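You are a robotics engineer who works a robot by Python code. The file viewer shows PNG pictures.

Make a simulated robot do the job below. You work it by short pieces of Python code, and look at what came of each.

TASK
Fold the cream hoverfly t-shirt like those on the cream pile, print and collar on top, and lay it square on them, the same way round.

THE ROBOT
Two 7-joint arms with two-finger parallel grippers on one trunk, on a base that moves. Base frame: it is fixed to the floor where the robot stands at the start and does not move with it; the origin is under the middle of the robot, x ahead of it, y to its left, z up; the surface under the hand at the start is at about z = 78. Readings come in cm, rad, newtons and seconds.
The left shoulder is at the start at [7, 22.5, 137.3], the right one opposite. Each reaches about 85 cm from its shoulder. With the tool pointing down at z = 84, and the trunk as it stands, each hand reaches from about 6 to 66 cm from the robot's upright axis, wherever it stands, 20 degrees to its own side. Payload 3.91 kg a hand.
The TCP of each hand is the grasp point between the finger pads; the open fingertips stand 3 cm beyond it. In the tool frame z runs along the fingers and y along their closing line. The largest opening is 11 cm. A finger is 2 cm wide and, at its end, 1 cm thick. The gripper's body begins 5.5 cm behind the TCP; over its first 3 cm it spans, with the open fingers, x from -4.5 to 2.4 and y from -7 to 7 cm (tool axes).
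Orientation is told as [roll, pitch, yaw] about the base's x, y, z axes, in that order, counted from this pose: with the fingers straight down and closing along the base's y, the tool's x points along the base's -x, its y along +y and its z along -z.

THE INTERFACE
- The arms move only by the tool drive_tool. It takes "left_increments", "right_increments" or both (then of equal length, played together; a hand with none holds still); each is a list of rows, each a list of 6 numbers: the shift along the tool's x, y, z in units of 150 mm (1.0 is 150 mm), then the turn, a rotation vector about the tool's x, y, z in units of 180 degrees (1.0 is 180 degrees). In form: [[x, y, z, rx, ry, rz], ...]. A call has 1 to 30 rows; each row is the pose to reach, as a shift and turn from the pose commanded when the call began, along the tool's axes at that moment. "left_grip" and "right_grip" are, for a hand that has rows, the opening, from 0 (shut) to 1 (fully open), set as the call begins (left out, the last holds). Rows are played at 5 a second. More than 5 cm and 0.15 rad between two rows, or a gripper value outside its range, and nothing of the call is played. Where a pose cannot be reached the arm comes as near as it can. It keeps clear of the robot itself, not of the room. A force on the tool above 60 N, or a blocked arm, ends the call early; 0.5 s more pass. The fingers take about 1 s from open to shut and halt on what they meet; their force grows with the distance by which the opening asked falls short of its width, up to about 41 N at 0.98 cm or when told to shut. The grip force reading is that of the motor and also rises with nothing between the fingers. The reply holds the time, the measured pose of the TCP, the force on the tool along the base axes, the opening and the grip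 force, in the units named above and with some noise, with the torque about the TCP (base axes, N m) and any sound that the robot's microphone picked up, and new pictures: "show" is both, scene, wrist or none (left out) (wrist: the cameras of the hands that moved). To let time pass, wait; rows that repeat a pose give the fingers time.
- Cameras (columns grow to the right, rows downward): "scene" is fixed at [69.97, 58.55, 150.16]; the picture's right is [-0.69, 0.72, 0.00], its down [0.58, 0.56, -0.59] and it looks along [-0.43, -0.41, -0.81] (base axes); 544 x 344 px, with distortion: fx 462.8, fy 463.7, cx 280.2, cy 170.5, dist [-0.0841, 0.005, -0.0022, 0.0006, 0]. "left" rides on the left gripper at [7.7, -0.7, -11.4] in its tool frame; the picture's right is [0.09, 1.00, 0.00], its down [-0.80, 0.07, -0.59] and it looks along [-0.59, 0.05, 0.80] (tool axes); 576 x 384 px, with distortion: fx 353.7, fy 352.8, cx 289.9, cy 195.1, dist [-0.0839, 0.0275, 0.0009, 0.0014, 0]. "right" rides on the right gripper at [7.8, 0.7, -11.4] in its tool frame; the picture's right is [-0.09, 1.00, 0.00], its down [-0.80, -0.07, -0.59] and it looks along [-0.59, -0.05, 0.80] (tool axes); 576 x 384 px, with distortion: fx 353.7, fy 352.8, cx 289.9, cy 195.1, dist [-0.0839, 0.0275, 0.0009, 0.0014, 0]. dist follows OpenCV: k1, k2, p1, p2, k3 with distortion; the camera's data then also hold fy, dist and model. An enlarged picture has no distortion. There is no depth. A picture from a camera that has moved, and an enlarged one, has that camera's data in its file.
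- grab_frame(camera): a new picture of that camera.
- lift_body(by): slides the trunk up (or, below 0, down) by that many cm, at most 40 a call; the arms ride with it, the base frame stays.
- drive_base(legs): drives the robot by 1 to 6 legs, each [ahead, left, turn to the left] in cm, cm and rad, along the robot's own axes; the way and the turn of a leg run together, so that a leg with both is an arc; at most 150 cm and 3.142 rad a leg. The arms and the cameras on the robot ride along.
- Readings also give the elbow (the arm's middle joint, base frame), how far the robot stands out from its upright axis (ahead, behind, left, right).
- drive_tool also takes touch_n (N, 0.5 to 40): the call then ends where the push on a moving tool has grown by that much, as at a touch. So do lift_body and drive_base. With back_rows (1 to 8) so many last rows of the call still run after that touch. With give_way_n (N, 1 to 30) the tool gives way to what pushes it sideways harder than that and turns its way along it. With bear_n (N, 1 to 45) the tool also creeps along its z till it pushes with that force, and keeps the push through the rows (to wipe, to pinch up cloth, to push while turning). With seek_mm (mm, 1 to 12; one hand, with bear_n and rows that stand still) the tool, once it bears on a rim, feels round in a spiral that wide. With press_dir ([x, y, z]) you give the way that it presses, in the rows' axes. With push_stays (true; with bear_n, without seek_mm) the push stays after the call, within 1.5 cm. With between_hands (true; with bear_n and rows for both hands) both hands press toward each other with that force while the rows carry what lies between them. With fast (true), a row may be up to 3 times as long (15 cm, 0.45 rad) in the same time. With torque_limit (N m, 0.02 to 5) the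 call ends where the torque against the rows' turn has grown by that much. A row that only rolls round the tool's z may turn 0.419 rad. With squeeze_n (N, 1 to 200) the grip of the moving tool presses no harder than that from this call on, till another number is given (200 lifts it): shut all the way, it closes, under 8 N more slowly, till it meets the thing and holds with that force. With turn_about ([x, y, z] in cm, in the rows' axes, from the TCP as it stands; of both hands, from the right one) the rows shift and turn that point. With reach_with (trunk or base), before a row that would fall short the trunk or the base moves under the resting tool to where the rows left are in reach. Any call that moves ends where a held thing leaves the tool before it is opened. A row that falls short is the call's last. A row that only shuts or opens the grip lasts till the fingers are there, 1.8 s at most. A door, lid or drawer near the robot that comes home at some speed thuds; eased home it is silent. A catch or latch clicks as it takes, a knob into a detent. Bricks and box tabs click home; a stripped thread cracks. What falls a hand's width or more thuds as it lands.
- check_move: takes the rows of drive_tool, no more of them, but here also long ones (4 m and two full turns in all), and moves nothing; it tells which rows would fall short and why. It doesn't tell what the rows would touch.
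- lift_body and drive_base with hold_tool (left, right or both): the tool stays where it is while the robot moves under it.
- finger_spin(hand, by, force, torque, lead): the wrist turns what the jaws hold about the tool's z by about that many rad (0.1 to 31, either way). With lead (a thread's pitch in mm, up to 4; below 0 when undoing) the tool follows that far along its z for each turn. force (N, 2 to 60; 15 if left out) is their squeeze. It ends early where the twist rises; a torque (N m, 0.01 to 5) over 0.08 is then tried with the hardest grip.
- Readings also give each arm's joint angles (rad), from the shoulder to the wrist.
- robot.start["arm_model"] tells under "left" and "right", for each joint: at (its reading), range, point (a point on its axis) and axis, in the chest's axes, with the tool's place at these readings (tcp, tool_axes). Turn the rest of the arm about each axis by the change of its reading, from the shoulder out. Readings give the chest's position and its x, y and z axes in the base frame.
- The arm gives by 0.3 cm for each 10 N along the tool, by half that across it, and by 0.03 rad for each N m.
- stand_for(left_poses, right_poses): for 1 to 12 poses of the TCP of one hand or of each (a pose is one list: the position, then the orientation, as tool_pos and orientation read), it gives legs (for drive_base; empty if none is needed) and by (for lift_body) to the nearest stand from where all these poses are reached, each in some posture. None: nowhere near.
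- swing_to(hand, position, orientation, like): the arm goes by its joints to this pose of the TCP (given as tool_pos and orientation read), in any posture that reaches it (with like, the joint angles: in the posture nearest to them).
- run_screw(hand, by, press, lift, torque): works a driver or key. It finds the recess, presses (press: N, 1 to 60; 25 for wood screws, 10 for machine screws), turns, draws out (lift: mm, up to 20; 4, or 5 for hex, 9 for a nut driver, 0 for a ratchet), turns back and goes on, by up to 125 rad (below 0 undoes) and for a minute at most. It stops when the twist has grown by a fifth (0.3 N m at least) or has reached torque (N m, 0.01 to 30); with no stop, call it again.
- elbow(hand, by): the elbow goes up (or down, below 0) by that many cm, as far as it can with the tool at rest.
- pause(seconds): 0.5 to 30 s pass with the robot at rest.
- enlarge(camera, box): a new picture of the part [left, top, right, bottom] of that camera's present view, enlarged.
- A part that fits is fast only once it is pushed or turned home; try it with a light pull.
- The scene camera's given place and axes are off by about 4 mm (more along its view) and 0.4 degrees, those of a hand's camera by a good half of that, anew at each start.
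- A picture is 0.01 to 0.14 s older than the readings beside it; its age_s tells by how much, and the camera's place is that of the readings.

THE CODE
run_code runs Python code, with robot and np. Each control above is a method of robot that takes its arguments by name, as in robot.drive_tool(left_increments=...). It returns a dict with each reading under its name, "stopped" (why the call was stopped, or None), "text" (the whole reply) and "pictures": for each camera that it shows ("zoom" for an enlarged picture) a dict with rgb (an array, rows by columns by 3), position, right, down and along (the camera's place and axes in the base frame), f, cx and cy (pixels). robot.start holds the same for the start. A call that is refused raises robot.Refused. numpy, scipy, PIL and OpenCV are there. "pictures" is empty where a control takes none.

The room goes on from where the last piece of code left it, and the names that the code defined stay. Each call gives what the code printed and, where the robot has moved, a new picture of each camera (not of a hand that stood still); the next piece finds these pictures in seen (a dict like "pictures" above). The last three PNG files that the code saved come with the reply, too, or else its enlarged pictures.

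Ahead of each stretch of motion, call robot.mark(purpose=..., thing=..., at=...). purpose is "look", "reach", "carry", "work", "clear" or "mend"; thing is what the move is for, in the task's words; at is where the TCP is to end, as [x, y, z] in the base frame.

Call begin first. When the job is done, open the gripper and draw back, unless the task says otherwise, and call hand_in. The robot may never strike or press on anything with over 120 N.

Request:
begin()

```text
The code runs in /workdir/runs/start0.
time: 0.0
left_tool_pos: [30.93, 39.92, 102.26]
left_orientation: [-0.002, 0.0, 0.0]
left_contact_force: [0.0, 0.0, 0.0]
left_moment: [0.0, 0.0, 0.0]
left_finger_gap: 10.99
left_grasp_force: 0.0
left_joint angles: [-0.113, 1.838, -0.384, 2.176, -1.009, -0.051, 2.126]
left_elbow: [9.7, 51.6, 144.2]
right_tool_pos: [37.1, 5.78, 102.7]
right_orientation: [0.002, 0.0, -0.002]
right_contact_force: [0.0, 0.0, 0.0]
right_moment: [0.0, 0.0, 0.0]
right_finger_gap: 10.99
right_grasp_force: 0.1
right_joint angles: [0.155, -0.108, -0.775, 1.829, 0.077, -2.012, 0.712]
right_elbow: [13.0, -17.9, 108.2]
trunk travel left (down, up): [-86.8, 7.2]
robot x, y, heading: [-0.19, -0.12, -0.0]
stands out: [42.0, 26.0, 59.0, 28.0]
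chest position: [0.35, 0.31, 137.23]
chest axes: [[1.0, 0.0, -0.0026], [0.0, 1.0, -0.0023], [0.0026, 0.0023, 1.0]]
at 0 s; pictures: scene, right, left
```

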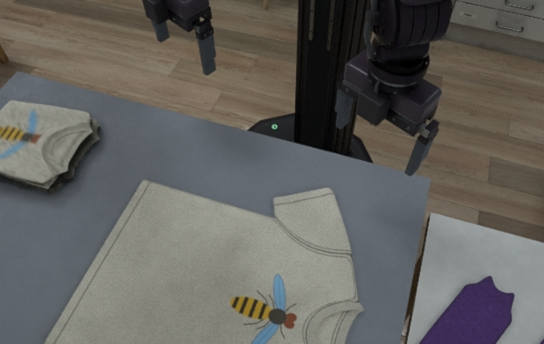

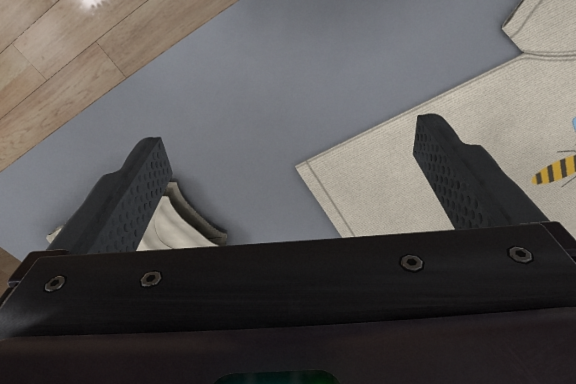

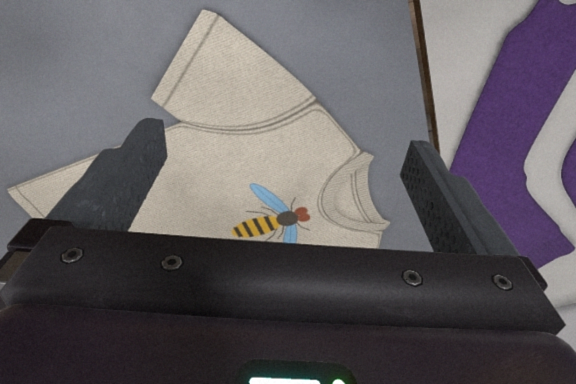

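```python
import numpy as np, cv2
from PIL import Image
print(robot.start.keys())
for k,v in robot.start['pictures'].items():
    print(k,{a:b for a,b in v.items() if a!='rgb'})
print(robot.start['arm_model'])
z=robot.enlarge(camera='scene',box=[0,80,130,210])
print({a:b for a,b in z['pictures']['zoom'].items() if a!='rgb'})
```

```text
dict_keys(['stopped', 'text', 'time', 'left_tool_pos', 'left_orientation', 'left_contact_force', 'left_moment', 'left_finger_gap', 'left_grasp_force', 'left_joint angles', 'left_elbow', 'right_tool_pos', 'right_orientation', 'right_contact_force', 'right_moment', 'right_finger_gap', 'right_grasp_force', 'right_joint angles', 'right_elbow', 'trunk travel left (down, up)', 'robot x, y, heading', 'stands out', 'chest position', 'chest axes', 'pictures', 'arm_model'])
scene {'position': array([ 69.97,  58.55, 150.16]), 'right': array([-0.6909,  0.723 ,  0.    ]), 'down': array([ 0.5827,  0.5569, -0.5919]), 'along': array([-0.4279, -0.4089, -0.806 ]), 'f': 462.8, 'cx': 280.2, 'cy': 170.5, 'fy': 463.7, 'dist': array([-0.0841,  0.005 , -0.0022,  0.0006,  0.    ]), 'model': 'radial', 'age_s': 0.095}
right {'position': array([ 29.34,   6.42, 113.94]), 'right': array([0.0892, 0.996 , 0.0029]), 'down': array([ 0.8007, -0.0735,  0.5946]), 'along': array([ 0.5924, -0.0507, -0.8041]), 'f': 353.7, 'cx': 289.9, 'cy': 195.1, 'fy': 352.8, 'dist': array([-0.0839,  0.0275,  0.0009,  0.0014,  0.    ]), 'model': 'radial', 'age_s': 0.038}
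left {'position': array([ 23.25,  39.19, 113.7 ]), 'right': array([-8.760e-02,  9.961e-01,  8.000e-04]), 'down': array([0.8013, 0.07  , 0.5941]), 'along': array([ 0.5918,  0.0526, -0.8044]), 'f': 353.7, 'cx': 289.9, 'cy': 195.1, 'fy': 352.8, 'dist': array([-0.0839,  0.0275,  0.0009,  0.0014,  0.    ]), 'model': 'radial', 'age_s': 0.023}
{'left': {'at': [-0.11432, 1.83801, -0.38432, 2.17712, -1.00863, -0.05131, 2.12546], 'range': [[-1.15192, 2.96706], [-0.40143, 2.56563], [-2.56563, 2.56563], [0.03491, 2.51327], [-1.46608, 1.46608], [-2.00713, 2.00713], [-3.00197, 3.00197]], 'point': [[6.65, 15.19, 0.07], [6.65, 22.19, 0.09], [6.91, 30.87, 2.47], [9.29, 51.31, 7.1], [30.5, 39.69, -8.12], [30.33, 39.39, -15.61], [30.35, 39.41, -21.11]], 'axis': [[0.0, -1.0, -0.0023], [0.9938, 0.0003, -0.1115], [-0.0294, -0.9639, -0.2646], [-0.4723, 0.2467, -0.8462], [-0.5262, -0.8491, 0.0462], [-0.85, 0.5267, -0.0019], [-0.0043, -0.0033, 1.0]], 'slides': [False, False, False, False, False, False, False], 'tcp': [30.41, 39.45, -34.61], 'tool_axes': [[-1.0, 0.0, -0.0043], [0.0, 1.0, 0.0033], [0.0043, 0.0033, -1.0]]}, 'right': {'at': [0.15516, -0.10751, -0.77545, 1.82945, 0.07732, -2.01184, 0.71175], 'range': [[-1.15192, 2.96706], [-0.40143, 2.56563], [-2.56563, 2.56563], [0.03491, 2.51327], [-1.46608, 1.46608], [-2.00713, 2.00713], [-3.00197, 3.00197]], 'point': [[6.65, -15.81, 0.0], [6.65, -22.81, -0.01], [8.05, -21.82, -8.85], [12.72, -18.13, -29.09], [31.35, 0.8, -18.56], [36.47, 5.21, -15.3], [36.5, 5.24, -20.8]], 'axis': [[0.0, -1.0, -0.0023], [-0.9876, 0.0003, -0.1571], [0.1562, 0.1095, -0.9816], [0.7033, -0.7101, 0.0327], [0.3284, 0.2838, -0.9009], [0.6525, -0.7578, -0.0008], [0.0055, 0.0058, -1.0]], 'slides': [False, False, False, False, False, False, False], 'tcp': [36.57, 5.32, -34.3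], 'tool_axes': [[-1.0, 0.001, -0.0055], [0.0009, 1.0, 0.0058], [0.0055, 0.0058, -1.0]]}}
{'position': array([ 69.97,  58.55, 150.16]), 'right': array([-0.6909,  0.723 ,  0.    ]), 'down': array([ 0.5827,  0.5569, -0.5919]), 'along': array([-0.4279, -0.4089, -0.806 ]), 'f': 1190.0, 'cx': 758.5, 'cy': 239.5, 'age_s': 0.095}
at 0 s; pictures: 002_zoom.png
```

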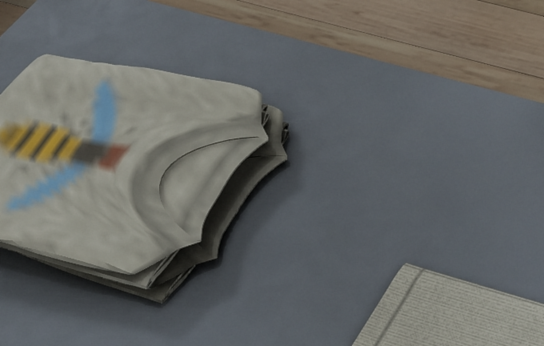

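```python
def proj(cam,P):
    P=np.asarray(P,float); d=P-cam['position']
    x=d@cam['right']; y=d@cam['down']; z=d@cam['along']
    u=x/z; v=y/z
    if 'dist' in cam and cam.get('dist') is not None:
        k1,k2,p1,p2,k3=cam['dist']; r2=u*u+v*v
        rad=1+k1*r2+k2*r2*r2+k3*r2**3
        u2=u*rad+2*p1*u*v+p2*(r2+2*u*u); v2=v*rad+p1*(r2+2*v*v)+2*p2*u*v
        bad=(r2>1.6)|(z<=0)
        u=np.where(bad,-99,u2); v=np.where(bad,-99,v2)
    return np.stack([cam['f']*u+cam['cx'],cam.get('fy',cam['f'])*v+cam['cy']],-1)
def ray(cam,px):
    K=np.array([[cam['f'],0,cam['cx']],[0,cam.get('fy',cam['f']),cam['cy']],[0,0,1]])
    dist=np.array(cam['dist']) if cam.get('dist') is not None else np.zeros(5)
    p=cv2.undistortPoints(np.array(px,float).reshape(-1,1,2),K,dist).reshape(-1,2)
    return p[:,:1]*cam['right']+p[:,1:]*cam['down']+cam['along']
def bp(cam,px,z=78):
    d=ray(cam,px); t=(z-cam['position'][2])/d[:,2]
    return (cam['position']+d*t[:,None])
def topdown(cam,z=78,xr=(0,110),yr=(-50,80),s=7,grid=10):
    # image: up=+x, left=+y
    H=int((xr[1]-xr[0])*s); W=int((yr[1]-yr[0])*s)
    X=xr[1]-(np.arange(H)+.5)/s; Y=yr[1]-(np.arange(W)+.5)/s
    XX,YY=np.meshgrid(X,Y,indexing='ij')
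    P=np.stack([XX,YY,np.full_like(XX,z)],-1)
    uv=proj(cam,P).astype(np.float32)
    im=cv2.remap(cam['rgb'],uv[...,0],uv[...,1],cv2.INTER_CUBIC)
    im=np.ascontiguousarray(im)
    if grid:
        ov=im.copy()
        for x in range(int(np.ceil(xr[0]/grid)*grid),int(xr[1])+1,grid):
            r=int((xr[1]-x)*s); cv2.line(ov,(0,r),(W,r),(0,255,0),1); cv2.putText(im,str(x),(2,r-2),0,.4,(255,255,0),1);cv2.putText(ov,str(x),(2,r-2),0,.4,(255,255,0),1)
        for y in range(int(np.ceil(yr[0]/grid)*grid),int(yr[1])+1,grid):
            c=int((yr[1]-y)*s); cv2.line(ov,(c,0),(c,H),(0,255,0),1); cv2.putText(im,str(y),(c+2,12),0,.4,(255,255,0),1);cv2.putText(ov,str(y),(c+2,12),0,.4,(255,255,0),1)
        im=cv2.addWeighted(im,.7,ov,.3,0)
    return im
def save(im,n): Image.fromarray(im).save(n)
S0=robot.start['pictures']
for k in S0: save(topdown(S0[k]),f'td_{k}.png')
```

```text
at 0 s; pictures: td_scene.png, td_right.png, td_left.png
```

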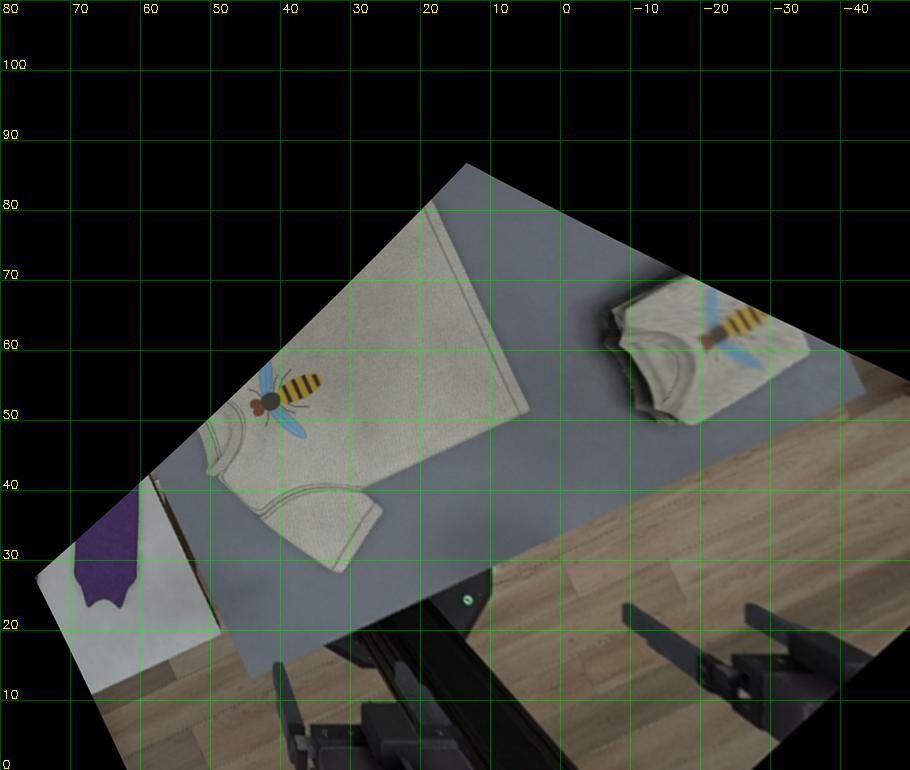

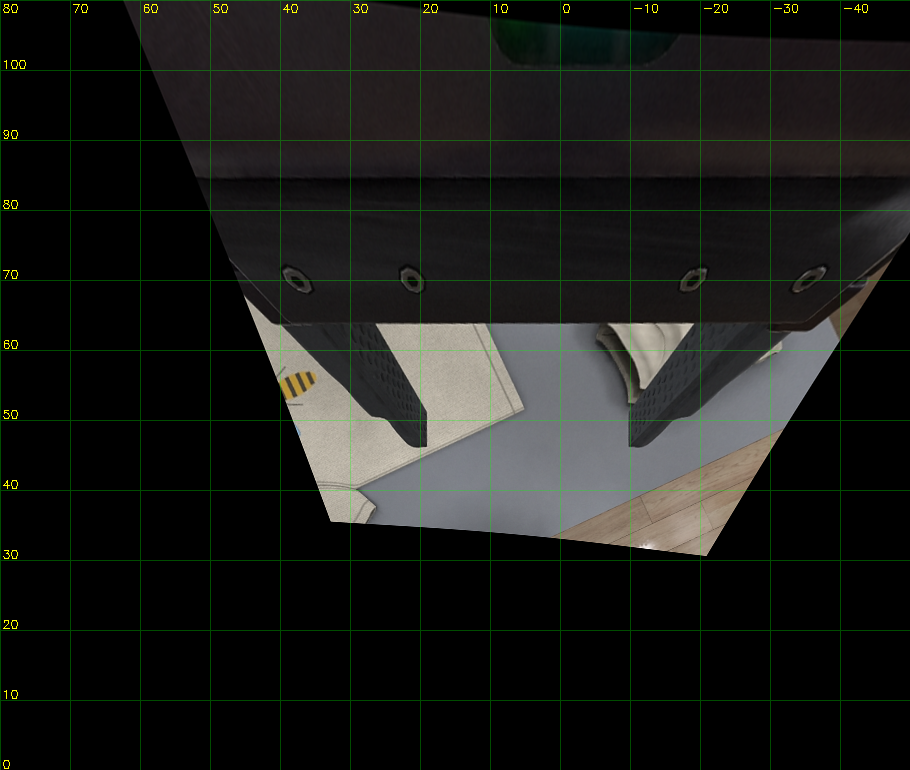

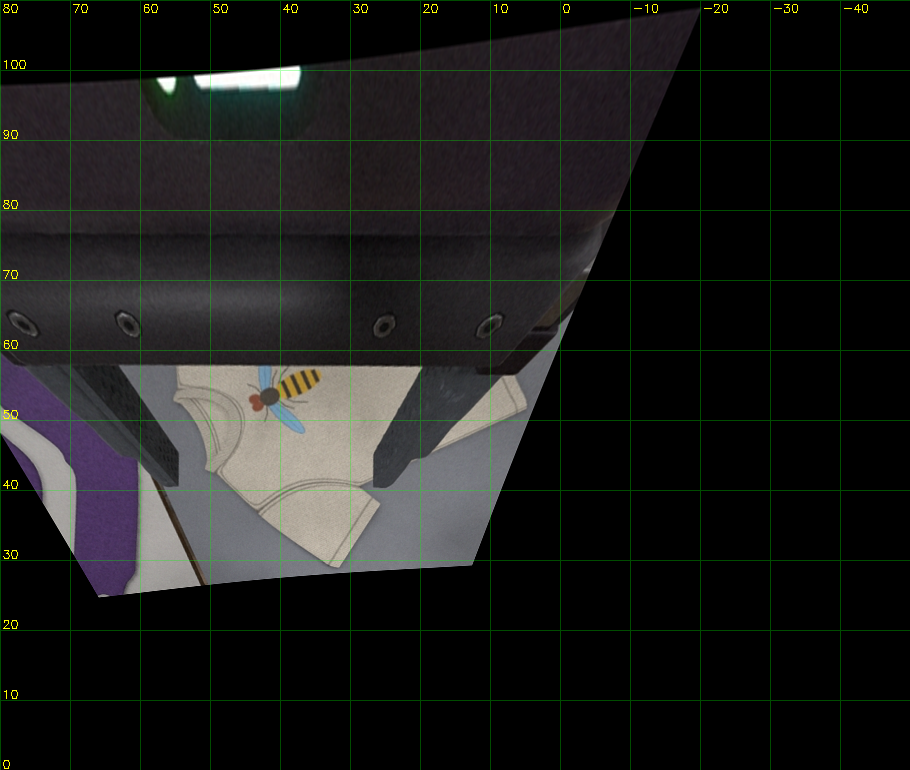

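```python
sc=S0['scene']
e=bp(sc,[[17,72],[430,178],[424,215],[405,340]])
print(e); 
print(np.degrees(np.arctan2(e[0,0]-e[1,0],-(e[0,1]-e[1,1]))))
def zoom(cam,box):
    return robot.enlarge(camera=cam,box=box)['pictures']['zoom']
z1=zoom('scene',[0,95,110,195]); z2=zoom('scene',[50,105,110,195]); z3=zoom('scene',[250,180,380,344])
for i,z in enumerate([z1,z2,z3]):
    print(z['rgb'].shape,z['f'])
    save(cv2.resize(z['rgb'],None,fx=2,fy=2,interpolation=cv2.INTER_CUBIC),f'z{i}.png')
```

```text
[[ 54.06319364 -43.3586135   78.        ]
 [ 13.0251038   44.07239428  78.        ]
 [ 20.83726487  47.83783564  78.        ]
 [ 41.83886942  58.38033052  78.        ]]
25.14427298211297
(346, 544, 3) 1549.0
(346, 544, 3) 1740.6
(346, 544, 3) 957.6
at 0 s; pictures: z0.png, z1.png, z2.png
```

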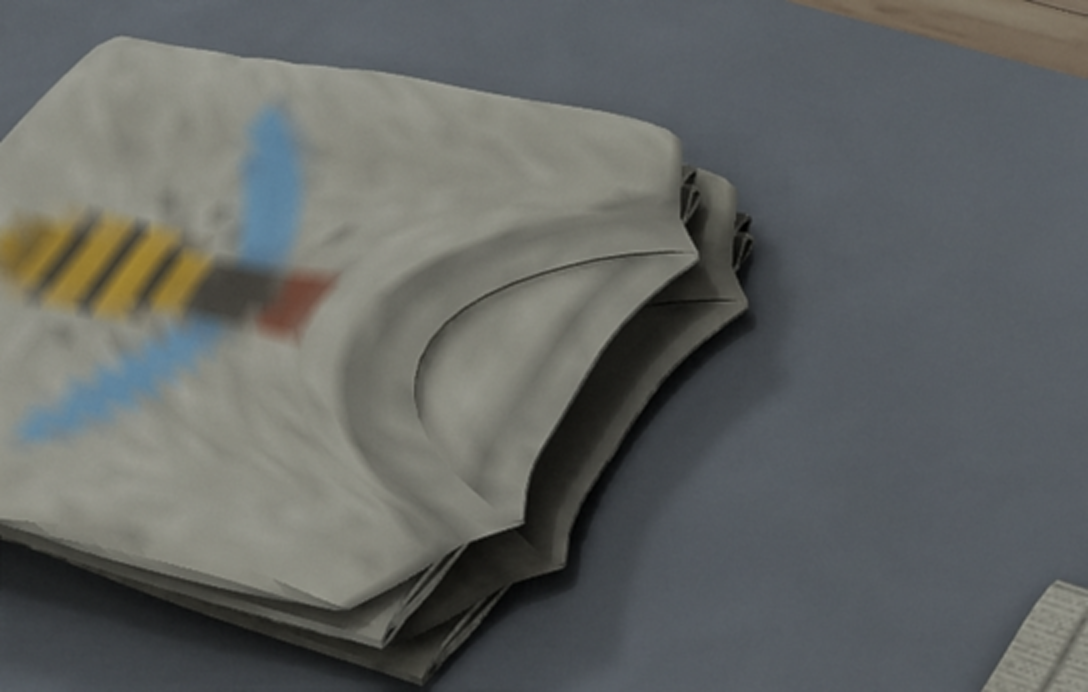

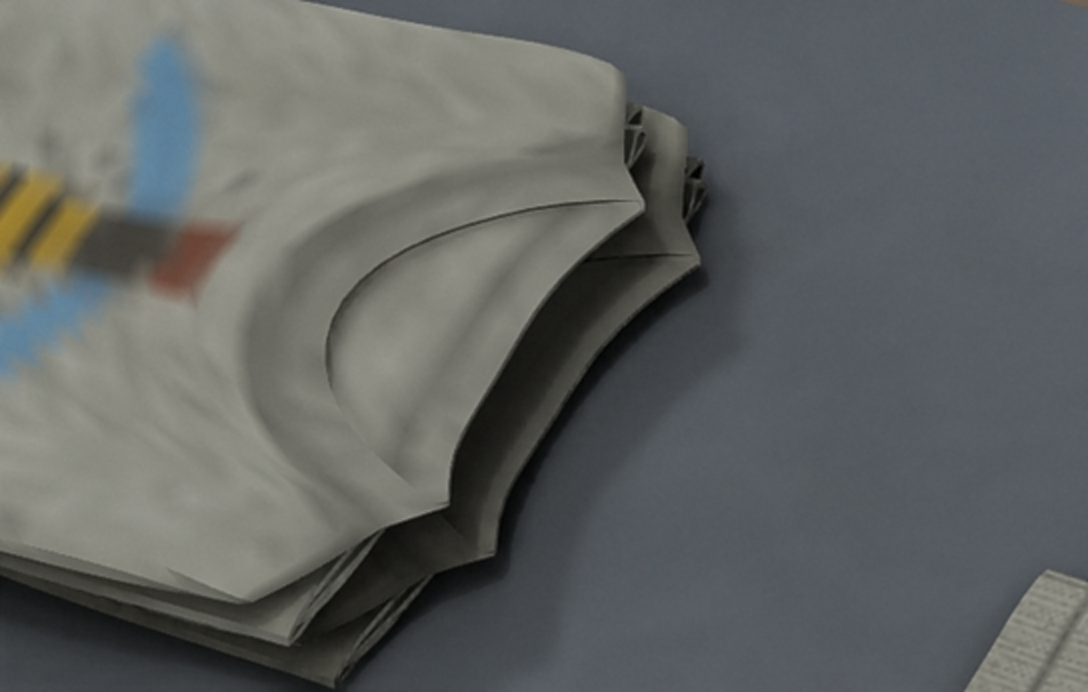

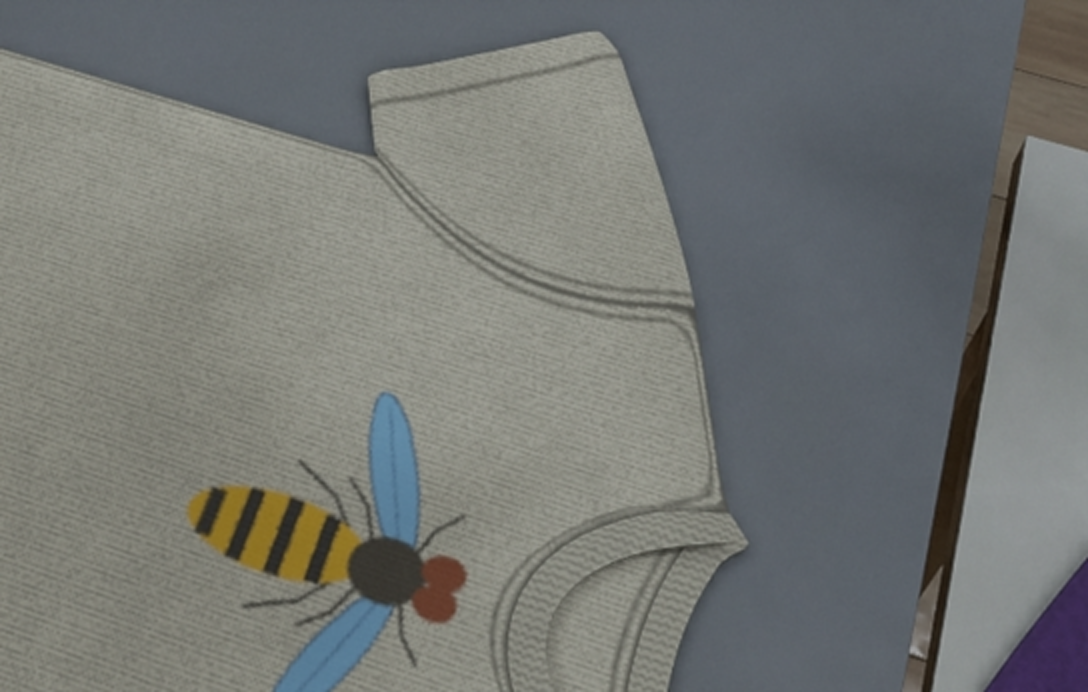

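```python
TH=np.radians(25.1)
U=np.array([np.cos(TH),np.sin(TH),0]); V=np.array([-np.sin(TH),np.cos(TH),0]); Zv=np.array([0,0,1.])
def T2B(p):
    p=np.asarray(p,float); return p[...,:1]*U+p[...,1:2]*V+p[...,2:3]*Zv
def B2T(p):
    p=np.asarray(p,float); return np.stack([p@U,p@V,p[...,2]],-1)
def td(cam,z=78,ur=(25,100),vr=(-65,45),s=9,grid=5):
    H=int((ur[1]-ur[0])*s); W=int((vr[1]-vr[0])*s)
    X=ur[1]-(np.arange(H)+.5)/s; Y=vr[1]-(np.arange(W)+.5)/s
    XX,YY=np.meshgrid(X,Y,indexing='ij')
    P=T2B(np.stack([XX,YY,np.full_like(XX,z)],-1))
    uv=proj(cam,P).astype(np.float32)
    im=np.ascontiguousarray(cv2.remap(cam['rgb'],uv[...,0],uv[...,1],cv2.INTER_CUBIC))
    if grid:
        ov=im.copy()
        for x in range(int(np.ceil(ur[0]/grid)*grid),int(ur[1])+1,grid):
            r=int((ur[1]-x)*s); cv2.line(ov,(0,r),(W,r),(0,255,0),1)
        for y in range(int(np.ceil(vr[0]/grid)*grid),int(vr[1])+1,grid):
            c=int((vr[1]-y)*s); cv2.line(ov,(c,0),(c,H),(0,255,0),1)
        im=cv2.addWeighted(im,.78,ov,.22,0)
        for x in range(int(np.ceil(ur[0]/grid)*grid),int(ur[1])+1,grid):
            cv2.putText(im,str(x),(2,int((ur[1]-x)*s)-2),0,.4,(255,255,0),1)
        for y in range(int(np.ceil(vr[0]/grid)*grid),int(vr[1])+1,grid):
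            cv2.putText(im,str(y),(int((vr[1]-y)*s)+2,12),0,.4,(255,255,0),1)
    return im
save(td(sc),'a.png')
zr=zoom('right',[30,160,240,270]); save(cv2.resize(zr['rgb'],None,fx=2,fy=2,interpolation=cv2.INTER_CUBIC),'b.png')
save(td(S0['left'],ur=(30,75),vr=(-25,35),s=14),'c.png')
```

```text
at 0 s; pictures: a.png, b.png, c.png
```

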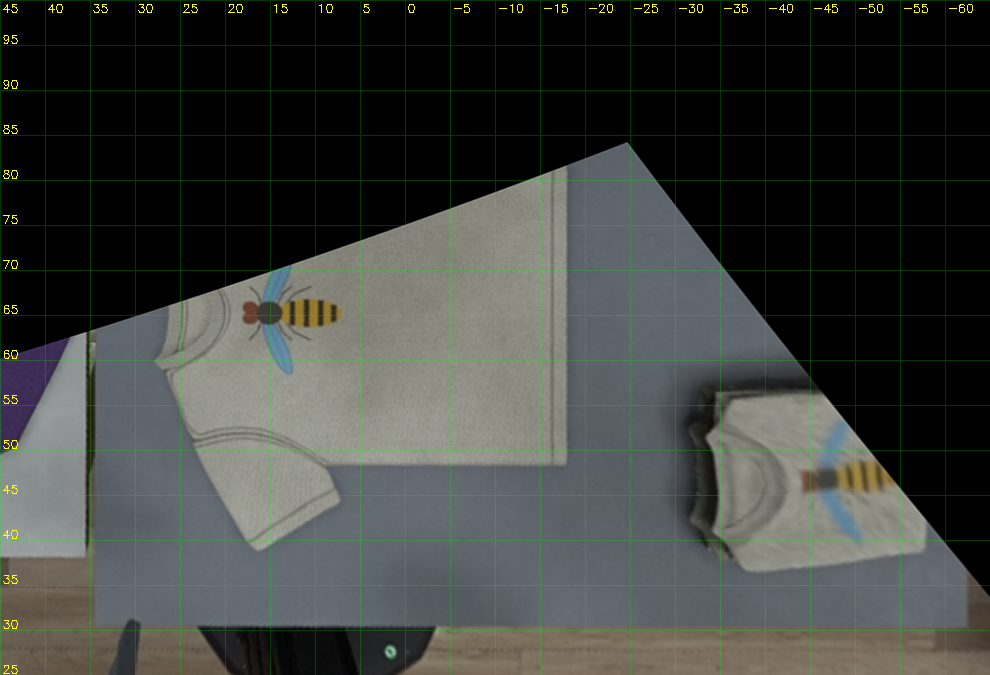

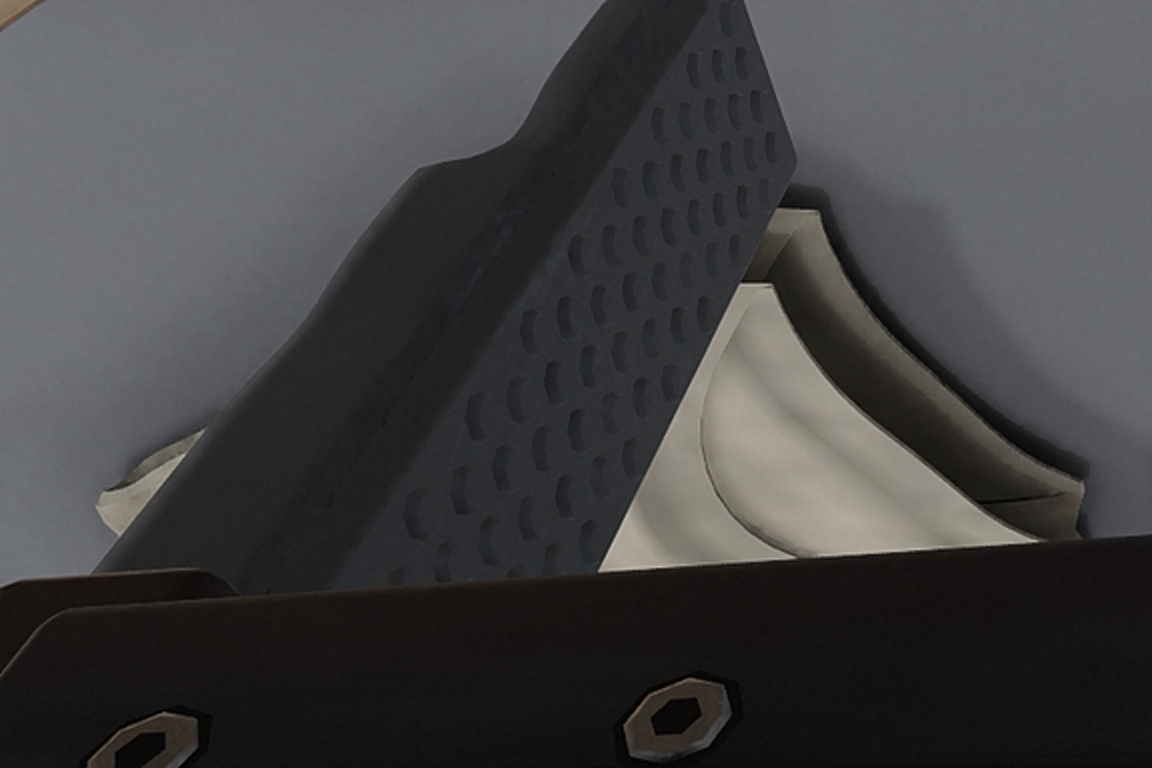

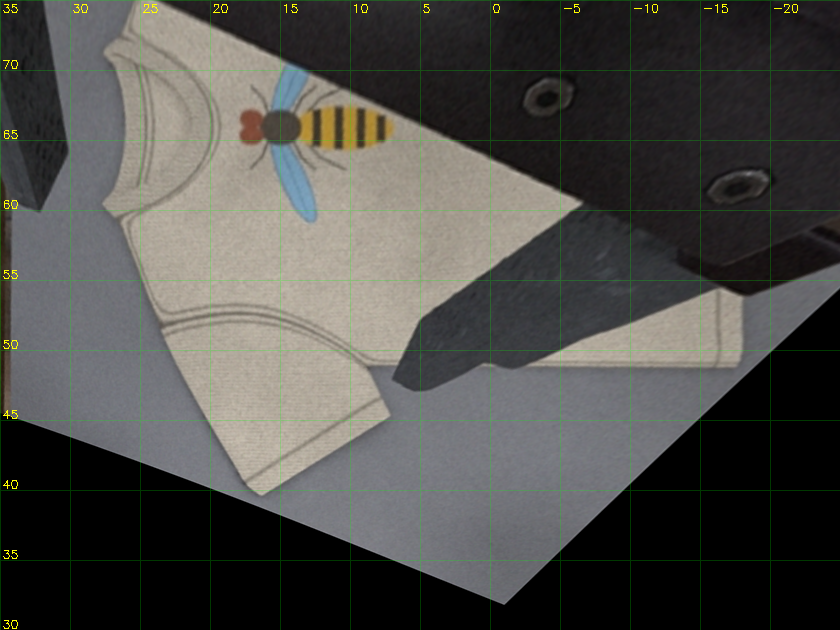

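```python
def tri(obs):
    A=np.zeros((3,3)); b=np.zeros(3); L=[]
    for cam,px in obs:
        d=ray(cam,[px])[0]; d/=np.linalg.norm(d); M=np.eye(3)-np.outer(d,d); A+=M; b+=M@cam['position']; L.append((M,cam['position']))
    p=np.linalg.solve(A,b); return p,[round(float(np.linalg.norm(M@(p-c))),2) for M,c in L]
h=lambda x,y:((x-.5)/2,(y-.5)/2)
for n,a,b in [('top near tip',(697,258),(772,285)),('low near tip',(746,305),(818,210)),('low far tip',(566,568),(1083,483)),('fold corner',(120,38),(98,500))]:
    p,r=tri([(z1,h(*a)),(zr,h(*b))]); print(n,B2T(p).round(2),r)
# table height from shirt corners
print(B2T(tri([(sc,(145,180)),(S0['right'],(295,165)),(S0['left'],(8,190))])[0]))
print(B2T(tri([(sc,(277,316)),(S0['left'],(287,218))])[0]))
for z in (81,82,83):
    print(z,B2T(bp(z1,[h(120,38),h(675,135),h(697,258),h(523,522),h(345,608),h(0,520),h(0,240),h(415,380)],z)).round(1)[:,:2].tolist())
save(td(z1,82,ur=(35,65),vr=(-58,-25),s=26),'a.png')
```

```text
top near tip [ 43.27 -31.26  81.29] [0.16, 0.16]
low near tip [ 43.06 -30.46  79.21] [0.18, 0.18]
low far tip [ 53.03 -30.2   79.14] [0.08, 0.08]
fold corner [ 40.62 -53.72  79.56] [1.13, 1.13]
[ 48.71465583 -17.10391605  78.40338384]
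[65.4013886  15.12745303 78.57588858]
81 [[40.9, -53.8], [38.9, -35.0], [43.0, -31.7], [53.0, -30.9], [57.0, -33.8], [57.5, -44.7], [49.0, -51.7], [49.6, -36.8]]
82 [[41.5, -52.7], [39.6, -34.2], [43.7, -30.9], [53.5, -30.1], [57.4, -33.0], [58.0, -43.7], [49.6, -50.6], [50.2, -35.9]]
83 [[42.2, -51.6], [40.4, -33.4], [44.3, -30.1], [54.0, -29.4], [57.9, -32.2], [58.4, -42.7], [50.1, -49.5], [50.7, -35.1]]
at 0 s; pictures: a.png
```

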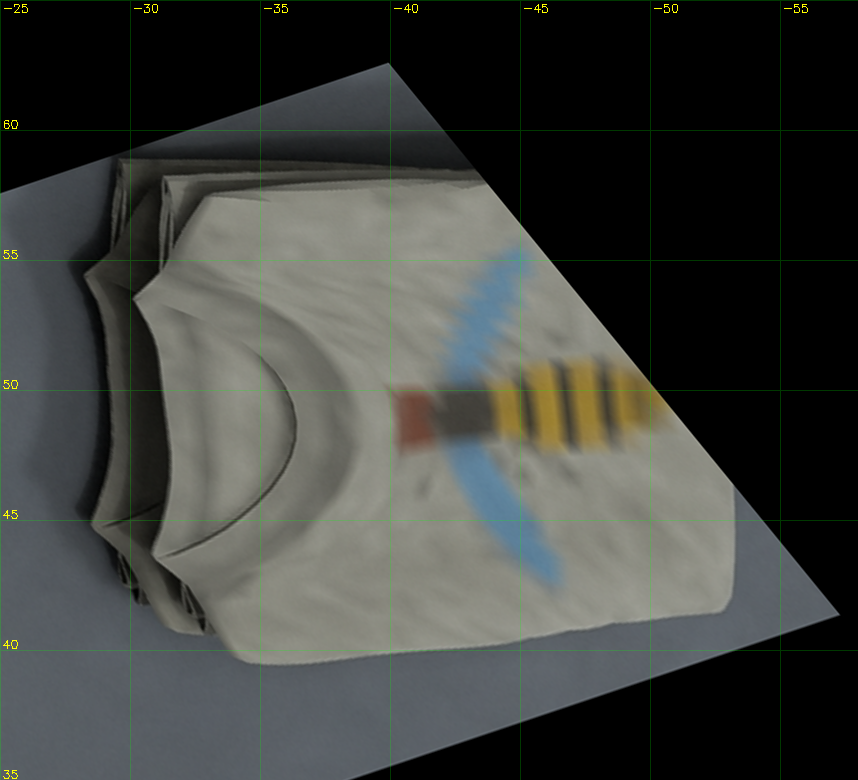

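```python
za=zoom('scene',[230,70,400,180]); zb=zoom('scene',[370,160,544,344]); zc=zoom('scene',[0,0,200,130])
for n,z in zip('abc',[za,zb,zc]):
    im=np.clip((z['rgb']/255.)**0.6*255,0,255).astype(np.uint8)
    save(cv2.resize(im,None,fx=2,fy=2,interpolation=cv2.INTER_CUBIC),n+'.png')
for z in (10,20,30):
    print(z,bp(sc,[(246,129),(258,120),(296,114),(360,136),(373,160),(275,127)],z).round(1)[:,:2].tolist())
```

```text
10 [[-9.9, -36.8], [-16.6, -36.8], [-29.8, -27.8], [-38.7, -1.3], [-32.6, 9.7], [-18.7, -29.1]]
20 [[-4.2, -30.0], [-10.5, -30.0], [-22.7, -21.6], [-30.9, 3.0], [-25.3, 13.2], [-12.4, -22.8]]
30 [[1.5, -23.2], [-4.3, -23.2], [-15.6, -15.5], [-23.2, 7.2], [-18.0, 16.7], [-6.1, -16.6]]
at 0 s; pictures: a.png, b.png, c.png
```

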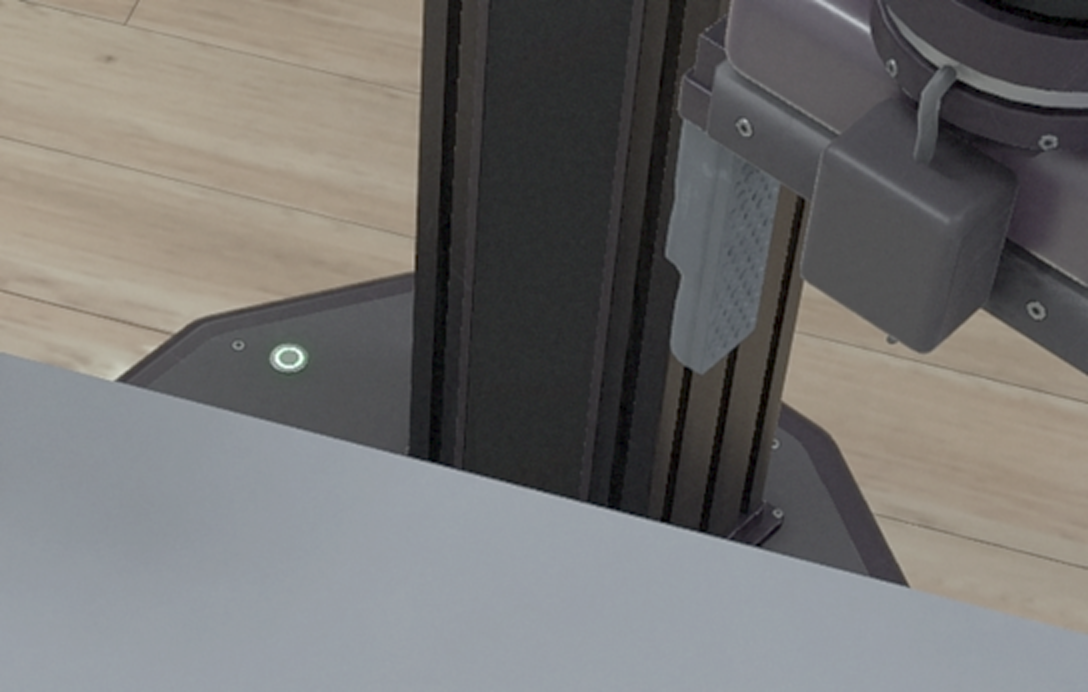

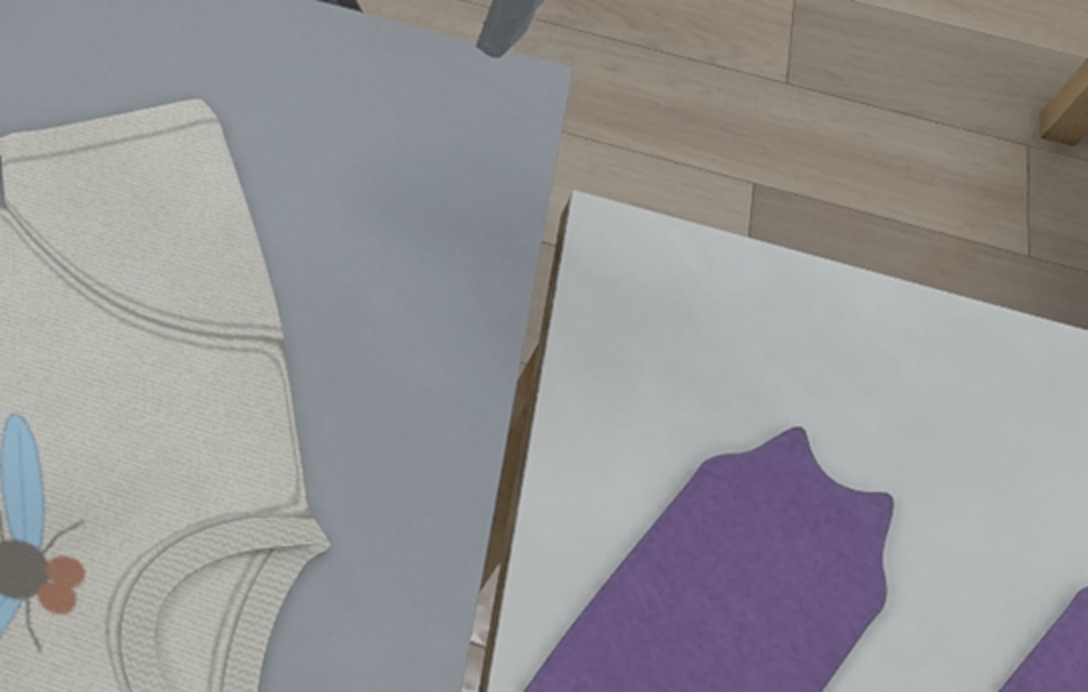

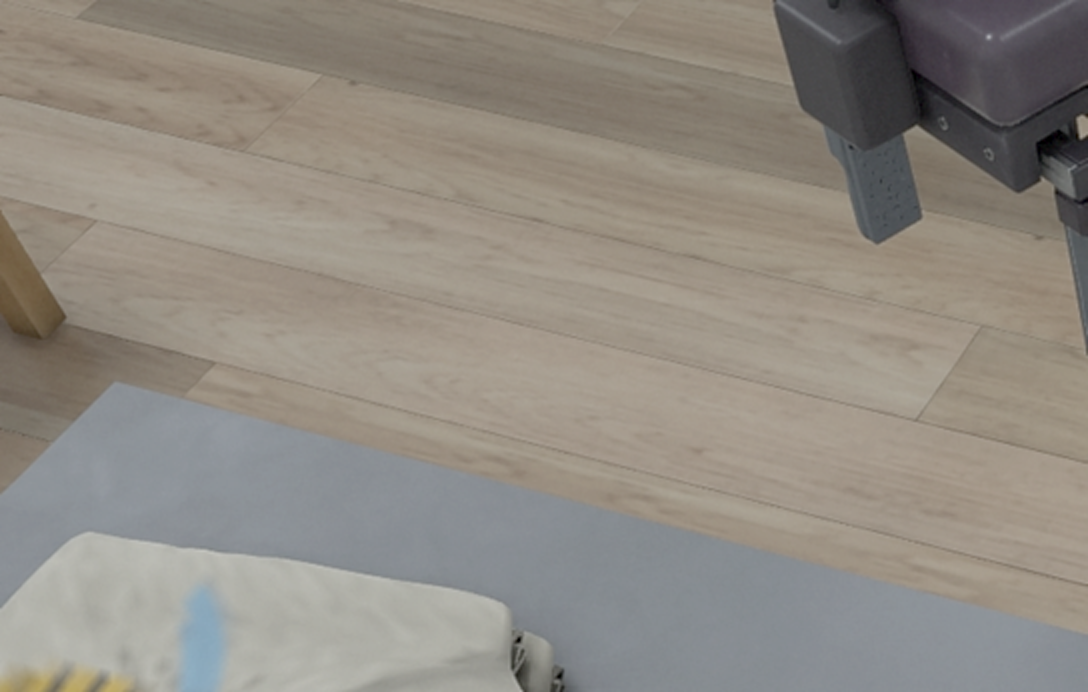

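```python
from scipy.spatial.transform import Rotation as Rot
from scipy.optimize import least_squares
print('legs',B2T(bp(sc,[(7,62),(540,182)],0)).round(0))
R0=np.diag([-1.,1,-1])
def ori2R(o): return Rot.from_euler('xyz',o).as_matrix()@R0
def R2ori(R): return Rot.from_matrix(R@R0.T).as_euler('xyz')
AM=robot.start['arm_model']
def fk(hand,q,full=False):
    m=AM[hand]; R=np.eye(3); t=np.zeros(3); pts=[]
    for i in range(7):
        a=np.array(m['axis'][i]); a=a/np.linalg.norm(a); p=np.array(m['point'][i])
        pts.append(R@p+t)
        Ri=Rot.from_rotvec(a*(q[i]-m['at'][i])).as_matrix()
        t=t+R@(p-Ri@p); R=R@Ri
    P=R@np.array(m['tcp'])+t; Rt=R@np.array(m['tool_axes']).T
    return (P,Rt,np.array(pts)) if full else (P,Rt)
for hnd in ('left','right'):
    print(hnd,fk(hnd,np.zeros(7),True))
# tool orientation in table axes: yaw (deg) from 'camera toward robot'
def RT(yaw=0,lean=(0,0)):
    # lean: degrees by which the hand's body leans toward +u, +v
    R=Rot.from_euler('z',TH+np.radians(yaw)).as_matrix()@R0
    l=np.radians(np.array(lean,float)); rv=l[0]*V-l[1]*U
    return Rot.from_rotvec(rv).as_matrix()@R
def pose(p,R): return list(T2B(p))+list(R2ori(R))
for yl,yr in ((-90,90),(90,-90)):
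  for uend in (66,69,75):
    L=[pose([56.6,23,81],RT(yl)),pose([35,21,118],RT(yl)),pose([uend,21,82],RT(yl))]
    Rr=[pose([56.6,-15.5,81],RT(yr)),pose([35,-17.5,118],RT(yr)),pose([uend,-17.5,82],RT(yr))]
    r=robot.stand_for(left_poses=L,right_poses=Rr); print(yl,uend,r['text'])
```

```text
legs [[ -36. -165.    0.]
 [ -44.   90.    0.]]
left (array([  6.87469349,  22.37664574, -84.914611  ]), array([[-1.00000560e+00, -1.04987390e-04,  2.69573682e-03],
       [-1.12952379e-04,  1.00000277e+00,  2.30938655e-03],
       [-2.69599016e-03,  2.30909056e-03, -1.00000839e+00]]), array([[ 6.65000000e+00,  1.51900000e+01,  7.00000000e-02],
       [ 6.64955512e+00,  2.21900001e+01,  8.99745432e-02],
       [ 6.66850926e+00,  2.22073996e+01, -8.91412108e+00],
       [ 8.72414114e+00,  2.22548728e+01, -2.99061916e+01],
       [ 6.80299093e+00,  2.23249266e+01, -5.84165612e+01],
       [ 6.82117393e+00,  2.23413942e+01, -6.59144541e+01],
       [ 6.83635054e+00,  2.23500188e+01, -7.14144991e+01]]))
right (array([  6.86439464, -22.61845987, -85.02017496]), array([[-1.00001202e+00,  7.32706344e-05,  2.67669451e-03],
       [ 1.47341984e-04,  1.00001474e+00,  2.23160764e-03],
       [-2.68212848e-03,  2.22682905e-03, -1.00002587e+00]]), array([[ 6.65000000e+00, -1.58100000e+01,  0.00000000e+00],
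       [ 6.65094268e+00, -2.28099998e+01, -1.00732800e-02],
       [ 6.66785338e+00, -2.27858412e+01, -9.01478485e+00],
       [ 8.72385194e+00, -2.27411813e+01, -3.00112959e+01],
       [ 6.79538400e+00, -2.26816798e+01, -5.85170878e+01],
       [ 6.81921807e+00, -2.26612802e+01, -6.60196950e+01],
       [ 6.83251068e+00, -2.26502830e+01, -7.15198316e+01]]))
-90 66 legs: [[7.5, 7.5, 0.0], [0.0, 0.0, 0.262]]
by: -20.0
-90 69 legs: [[7.5, 7.5, 0.0], [0.0, 0.0, 0.262]]
by: -20.0
-90 75 legs: [[7.5, 7.5, 0.0], [0.0, 0.0, 0.524]]
by: -20.0
90 66 legs: [[7.5, 7.5, 0.0], [0.0, 0.0, 0.262]]
by: -20.0
90 69 legs: [[7.5, 7.5, 0.0], [0.0, 0.0, 0.262]]
by: -20.0
90 75 legs: [[15.0, 7.5, 0.0], [0.0, 0.0, 0.524]]
by: -30.0
at 0 s; pictures: scene
```

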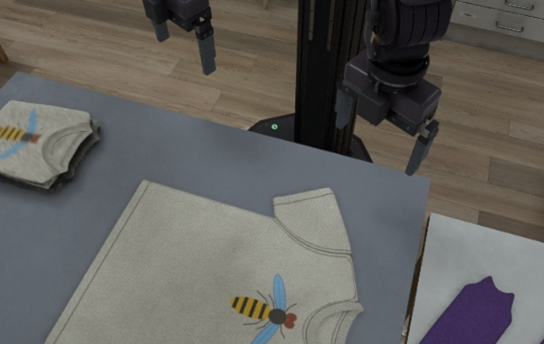

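```python
for uu in (75,80,85,90,95,100,110,130):
    try:
        r=robot.stand_for(left_poses=[pose([uu,21,82],RT(0))],right_poses=[pose([uu,-17.5,82],RT(0))]); 
        lg=r.get('legs')
        print(uu,r['text'].replace('\n',' '), B2T([lg[0][0],lg[0][1],0]).round(1) if lg else None)
    except robot.Refused as e: print(uu,e)
```

```text
75 legs: [[30.0, 7.5, 0.0]] by: -30.0 [30.3 -5.9  0. ]
80 legs: [[30.0, 15.0, 0.0], [0.0, 0.0, 0.262]] by: -20.0 [33.5  0.9  0. ]
85 legs: [[30.0, 15.0, 0.0], [0.0, 0.0, 0.262]] by: -30.0 [33.5  0.9  0. ]
90 legs: [[30.0, 15.0, 0.0], [0.0, 0.0, 0.524]] by: -30.0 [33.5  0.9  0. ]
95 legs: [[30.0, 15.0, 0.0], [0.0, 0.0, 0.524]] by: -30.0 [33.5  0.9  0. ]
100 legs: None by: None None
110 legs: None by: None None
130 legs: None by: None None
at 0 s; pictures: scene
```

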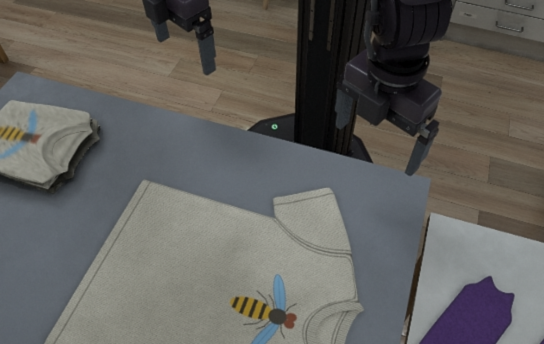

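```python
def chestT(ru,rv,hd,cz):
    # chest pose in base frame from stand in table axes; hd = heading rel. to table (deg)
    Rc=Rot.from_euler('z',TH+np.radians(hd)).as_matrix()
    return T2B([ru,rv,cz])+Rc@np.array([0.5,0.4,0]),Rc
def ik(hand,P,R,ch,q0,wq=0.02,qpref=None):
    c,Rc=ch; Pl=Rc.T@(P-c); Rl=Rc.T@R
    rg=np.array(AM[hand]['range']); 
    q0=np.clip(q0,rg[:,0]+1e-3,rg[:,1]-1e-3)
    mid=rg.mean(1); half=(rg[:,1]-rg[:,0])/2
    def f(q):
        p,r=fk(hand,q)
        return np.r_[(p-Pl),30*Rot.from_matrix(r@Rl.T).as_rotvec(),wq*5*(q-q0),wq*4*((q-mid)/half)**3]
    s=least_squares(f,q0,bounds=(rg[:,0],rg[:,1]),max_nfev=60)
    e=np.linalg.norm(s.fun[:6]); return s.x,e
def sols(hand,P,R,ch,n=25,seed=0):
    rs=np.random.RandomState(seed); rg=np.array(AM[hand]['range']); out=[]
    for i in range(n):
        q,e=ik(hand,P,R,ch,rs.uniform(rg[:,0],rg[:,1]),wq=0.005)
        for _ in range(3): q,e=ik(hand,P,R,ch,q)
        if e<0.1 and all(np.abs(q-o).max()>0.5 for o in out): out.append(q)
    return out
def follow(hand,path,ch,q):
    worst=0; qs=[]
    for P,R in path:
        q,e=ik(hand,P,R,ch,q); worst=max(worst,e); qs.append(q)
    return np.array(qs),worst
def lin(pts,n=6):
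    out=[]
    for a,b in zip(pts[:-1],pts[1:]):
        for t in np.arange(n)/n: out.append(np.array(a)*(1-t)+np.array(b)*t)
    return out+[np.array(pts[-1],float)]
import time; t0=time.time()
for cz in (137,127):
  ch=chestT(11,2,0,cz)
  for hand,vv,yaw in (('left',22,-90),('right',-16,90)):
    path=[(T2B(p),RT(yaw)) for p in lin([[56.6,vv,81],[36,vv,118],[69,vv,82]],5)]
    for q in sols(hand,*path[0],ch,n=8):
        qs,w=follow(hand,path,ch,q)
        el=ch[0]+ch[1]@fk(hand,q,True)[2][3]
        print(cz,hand,q.round(2),'hi',qs[5].round(2),'end',qs[-1].round(2),round(w,2),B2T(el).round(0))
print(time.time()-t0)
```

```text
137 left [ 0.61  0.55 -1.02  1.2  -1.16 -0.67  0.27] hi [ 2.16  1.   -1.85  2.51 -1.47  0.44  1.48] end [ 1.19  0.13 -2.2   0.54 -0.87  0.32  0.64] 4.49 [ 34.  39. 116.]
137 left [ 0.13  0.15 -0.1   1.3  -0.81 -1.35 -0.7 ] hi [-0.4   0.05 -0.13  2.51 -0.   -2.01 -1.43] end [ 0.51 -0.02 -0.05  0.8  -0.02 -1.32 -1.5 ] 13.22 [ 24.  29. 108.]
137 right [ 0.62  0.52 -1.03  1.19 -1.17 -0.7   0.3 ] hi [ 2.09  0.92 -1.77  2.51 -1.47  0.44  1.58] end [ 1.19  0.1  -2.21  0.53 -0.87  0.33  0.68] 4.2 [ 35. -34. 116.]
137 right [ 0.11  0.11 -0.12  1.32 -0.69 -1.38 -0.78] hi [-0.39  0.09 -0.22  2.51 -0.   -2.01 -1.33] end [ 0.52 -0.04 -0.08  0.79 -0.03 -1.32 -1.46] 13.15 [ 24. -23. 108.]
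127 left [ 1.08  0.73 -1.54  1.54 -1.25 -0.34  0.75] hi [ 2.74  0.99 -1.95  2.51 -1.47  0.9   1.45] end [ 1.48  0.34 -2.18  1.01 -0.97  0.25  0.78] 2.43 [ 39.  43. 116.]
127 left [ 0.06 -0.09  0.13  1.64 -0.67 -1.73 -1.03] hi [-0.26  0.03 -0.14  2.51 -0.   -2.01 -1.43] end [ 0.45 -0.02 -0.05  1.18  0.01 -1.63 -1.53] 21.62 [22. 22. 97.]
127 right [ 1.11  0.68 -1.57  1.53 -1.25 -0.34  0.79] hi [ 2.61  0.94 -1.79  2.51 -1.47  0.9   1.55] end [ 1.48  0.3  -2.18  1.   -0.97  0.25  0.81] 2.12 [ 40. -38. 116.]
127 right [ 0.06 -0.09  0.08  1.64 -0.65 -1.73 -1.  ] hi [-0.24  0.06 -0.23  2.51 -0.   -2.01 -1.33] end [ 0.45 -0.04 -0.08  1.17  0.01 -1.63 -1.49] 21.55 [ 22. -18.  97.]
3.7536327838897705
at 0 s; pictures: none, as the robot has not moved
```

```python
t0=time.time()
for ru in (1,4,7):
 for cz in (137,127,117,110):
  ch=chestT(ru,2,0,cz)
  hand,vv,yaw='left',22,-90
  res=[]
  for lean in (0,15):
    pts=lin([[56.6,vv,81,0],[37,vv,117,lean],[69,vv,82,0]],5)
    path=[(T2B(p[:3]),RT(yaw,(p[3],0))) for p in pts]
    q=np.array([1.08,0.73,-1.54,1.54,-1.25,-0.34,0.75])
    for _ in range(3): q,e=ik(hand,*path[0],ch,q)
    qs,w=follow(hand,path,ch,q)
    res.append((lean,round(w,2),qs[5].round(1).tolist(),qs[-1].round(1).tolist()))
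  print(ru,cz,res)
print(time.time()-t0)
```

```text
1 137 [(0, np.float64(5.38), [2.1, 0.9, -1.9, 2.3, -1.4, 0.3, 1.3], [1.1, -0.0, -2.6, 0.2, -0.6, 0.7, 0.9]), (15, np.float64(5.38), [2.2, 0.8, -2.1, 2.1, -1.4, 0.6, 1.2], [1.1, -0.0, -2.6, 0.2, -0.6, 0.7, 0.9])]
1 127 [(0, np.float64(2.13), [2.5, 0.9, -2.1, 2.2, -1.4, 0.6, 1.3], [1.3, -0.0, -2.6, 0.2, -0.8, 0.8, 0.8]), (15, np.float64(2.13), [2.6, 0.7, -2.2, 2.1, -1.4, 0.9, 1.1], [1.3, -0.0, -2.6, 0.2, -0.8, 0.8, 0.8])]
1 117 [(0, np.float64(0.36), [2.9, 0.7, -2.2, 2.1, -1.5, 1.0, 1.1], [1.5, -0.0, -2.6, 0.3, -1.0, 0.9, 0.7]), (15, np.float64(0.36), [2.9, 0.4, -2.5, 1.9, -1.4, 1.3, 0.8], [1.5, -0.0, -2.6, 0.3, -1.0, 0.9, 0.7])]
1 110 [(0, np.float64(3.33), [3.0, 0.5, -2.3, 1.9, -1.5, 1.1, 1.0], [1.7, -0.0, -2.6, 0.4, -1.1, 0.9, 0.6]), (15, np.float64(3.68), [3.0, 0.3, -2.6, 1.8, -1.5, 1.4, 0.7], [1.7, -0.0, -2.6, 0.4, -1.1, 0.9, 0.6])]
4 137 [(0, np.float64(3.21), [2.1, 1.0, -1.9, 2.4, -1.4, 0.3, 1.4], [1.1, -0.0, -2.6, 0.2, -0.7, 0.7, 0.8]), (15, np.float64(3.21), [2.2, 0.9, -2.1, 2.2, -1.4, 0.6, 1.3], [1.1, -0.0, -2.6, 0.2, -0.7, 0.7, 0.8])]
4 127 [(0, np.float64(0.01), [2.6, 0.9, -2.0, 2.4, -1.5, 0.7, 1.3], [1.4, -0.0, -2.6, 0.4, -0.8, 0.8, 0.8]), (15, np.float64(0.01), [2.6, 0.8, -2.2, 2.2, -1.4, 0.9, 1.2], [1.4, -0.0, -2.6, 0.4, -0.8, 0.8, 0.8])]
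4 117 [(0, np.float64(0.17), [3.0, 0.7, -2.2, 2.2, -1.5, 1.0, 1.1], [1.6, 0.1, -2.4, 0.7, -1.0, 0.6, 0.7]), (15, np.float64(0.0), [3.0, 0.5, -2.4, 2.0, -1.5, 1.3, 0.9], [1.7, 0.1, -2.4, 0.7, -1.0, 0.6, 0.8])]
4 110 [(0, np.float64(4.73), [3.0, 0.6, -2.2, 2.0, -1.5, 1.1, 1.1], [1.8, 0.2, -2.4, 0.9, -1.1, 0.7, 0.8]), (15, np.float64(5.09), [3.0, 0.3, -2.5, 1.9, -1.5, 1.4, 0.8], [1.8, 0.2, -2.4, 0.9, -1.0, 0.7, 0.8])]
7 137 [(0, np.float64(1.07), [2.1, 1.0, -1.9, 2.5, -1.5, 0.3, 1.5], [1.1, -0.0, -2.6, 0.2, -0.7, 0.7, 0.8]), (15, np.float64(1.07), [2.2, 0.9, -2.0, 2.3, -1.4, 0.5, 1.3], [1.1, -0.0, -2.6, 0.2, -0.7, 0.7, 0.8])]
7 127 [(0, np.float64(0.0), [2.6, 1.0, -2.0, 2.5, -1.5, 0.7, 1.4], [1.4, 0.2, -2.3, 0.7, -1.0, 0.4, 0.7]), (15, np.float64(0.0), [2.6, 0.8, -2.1, 2.3, -1.5, 0.9, 1.3], [1.4, 0.2, -2.3, 0.7, -0.9, 0.4, 0.7])]
7 117 [(0, np.float64(1.35), [3.0, 0.8, -2.1, 2.3, -1.5, 1.0, 1.2], [1.7, 0.3, -2.3, 1.0, -1.0, 0.5, 0.8]), (15, np.float64(1.11), [3.0, 0.6, -2.3, 2.1, -1.5, 1.2, 1.0], [1.7, 0.3, -2.3, 1.0, -1.0, 0.5, 0.8])]
7 110 [(0, np.float64(5.85), [3.0, 0.7, -2.1, 2.1, -1.5, 1.1, 1.2], [1.9, 0.3, -2.3, 1.1, -1.1, 0.6, 0.8]), (15, np.float64(6.22), [3.0, 0.5, -2.3, 2.0, -1.5, 1.3, 1.0], [1.9, 0.3, -2.4, 1.1, -1.0, 0.6, 0.8])]
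6.364800453186035
at 0 s; pictures: none, as the robot has not moved
```

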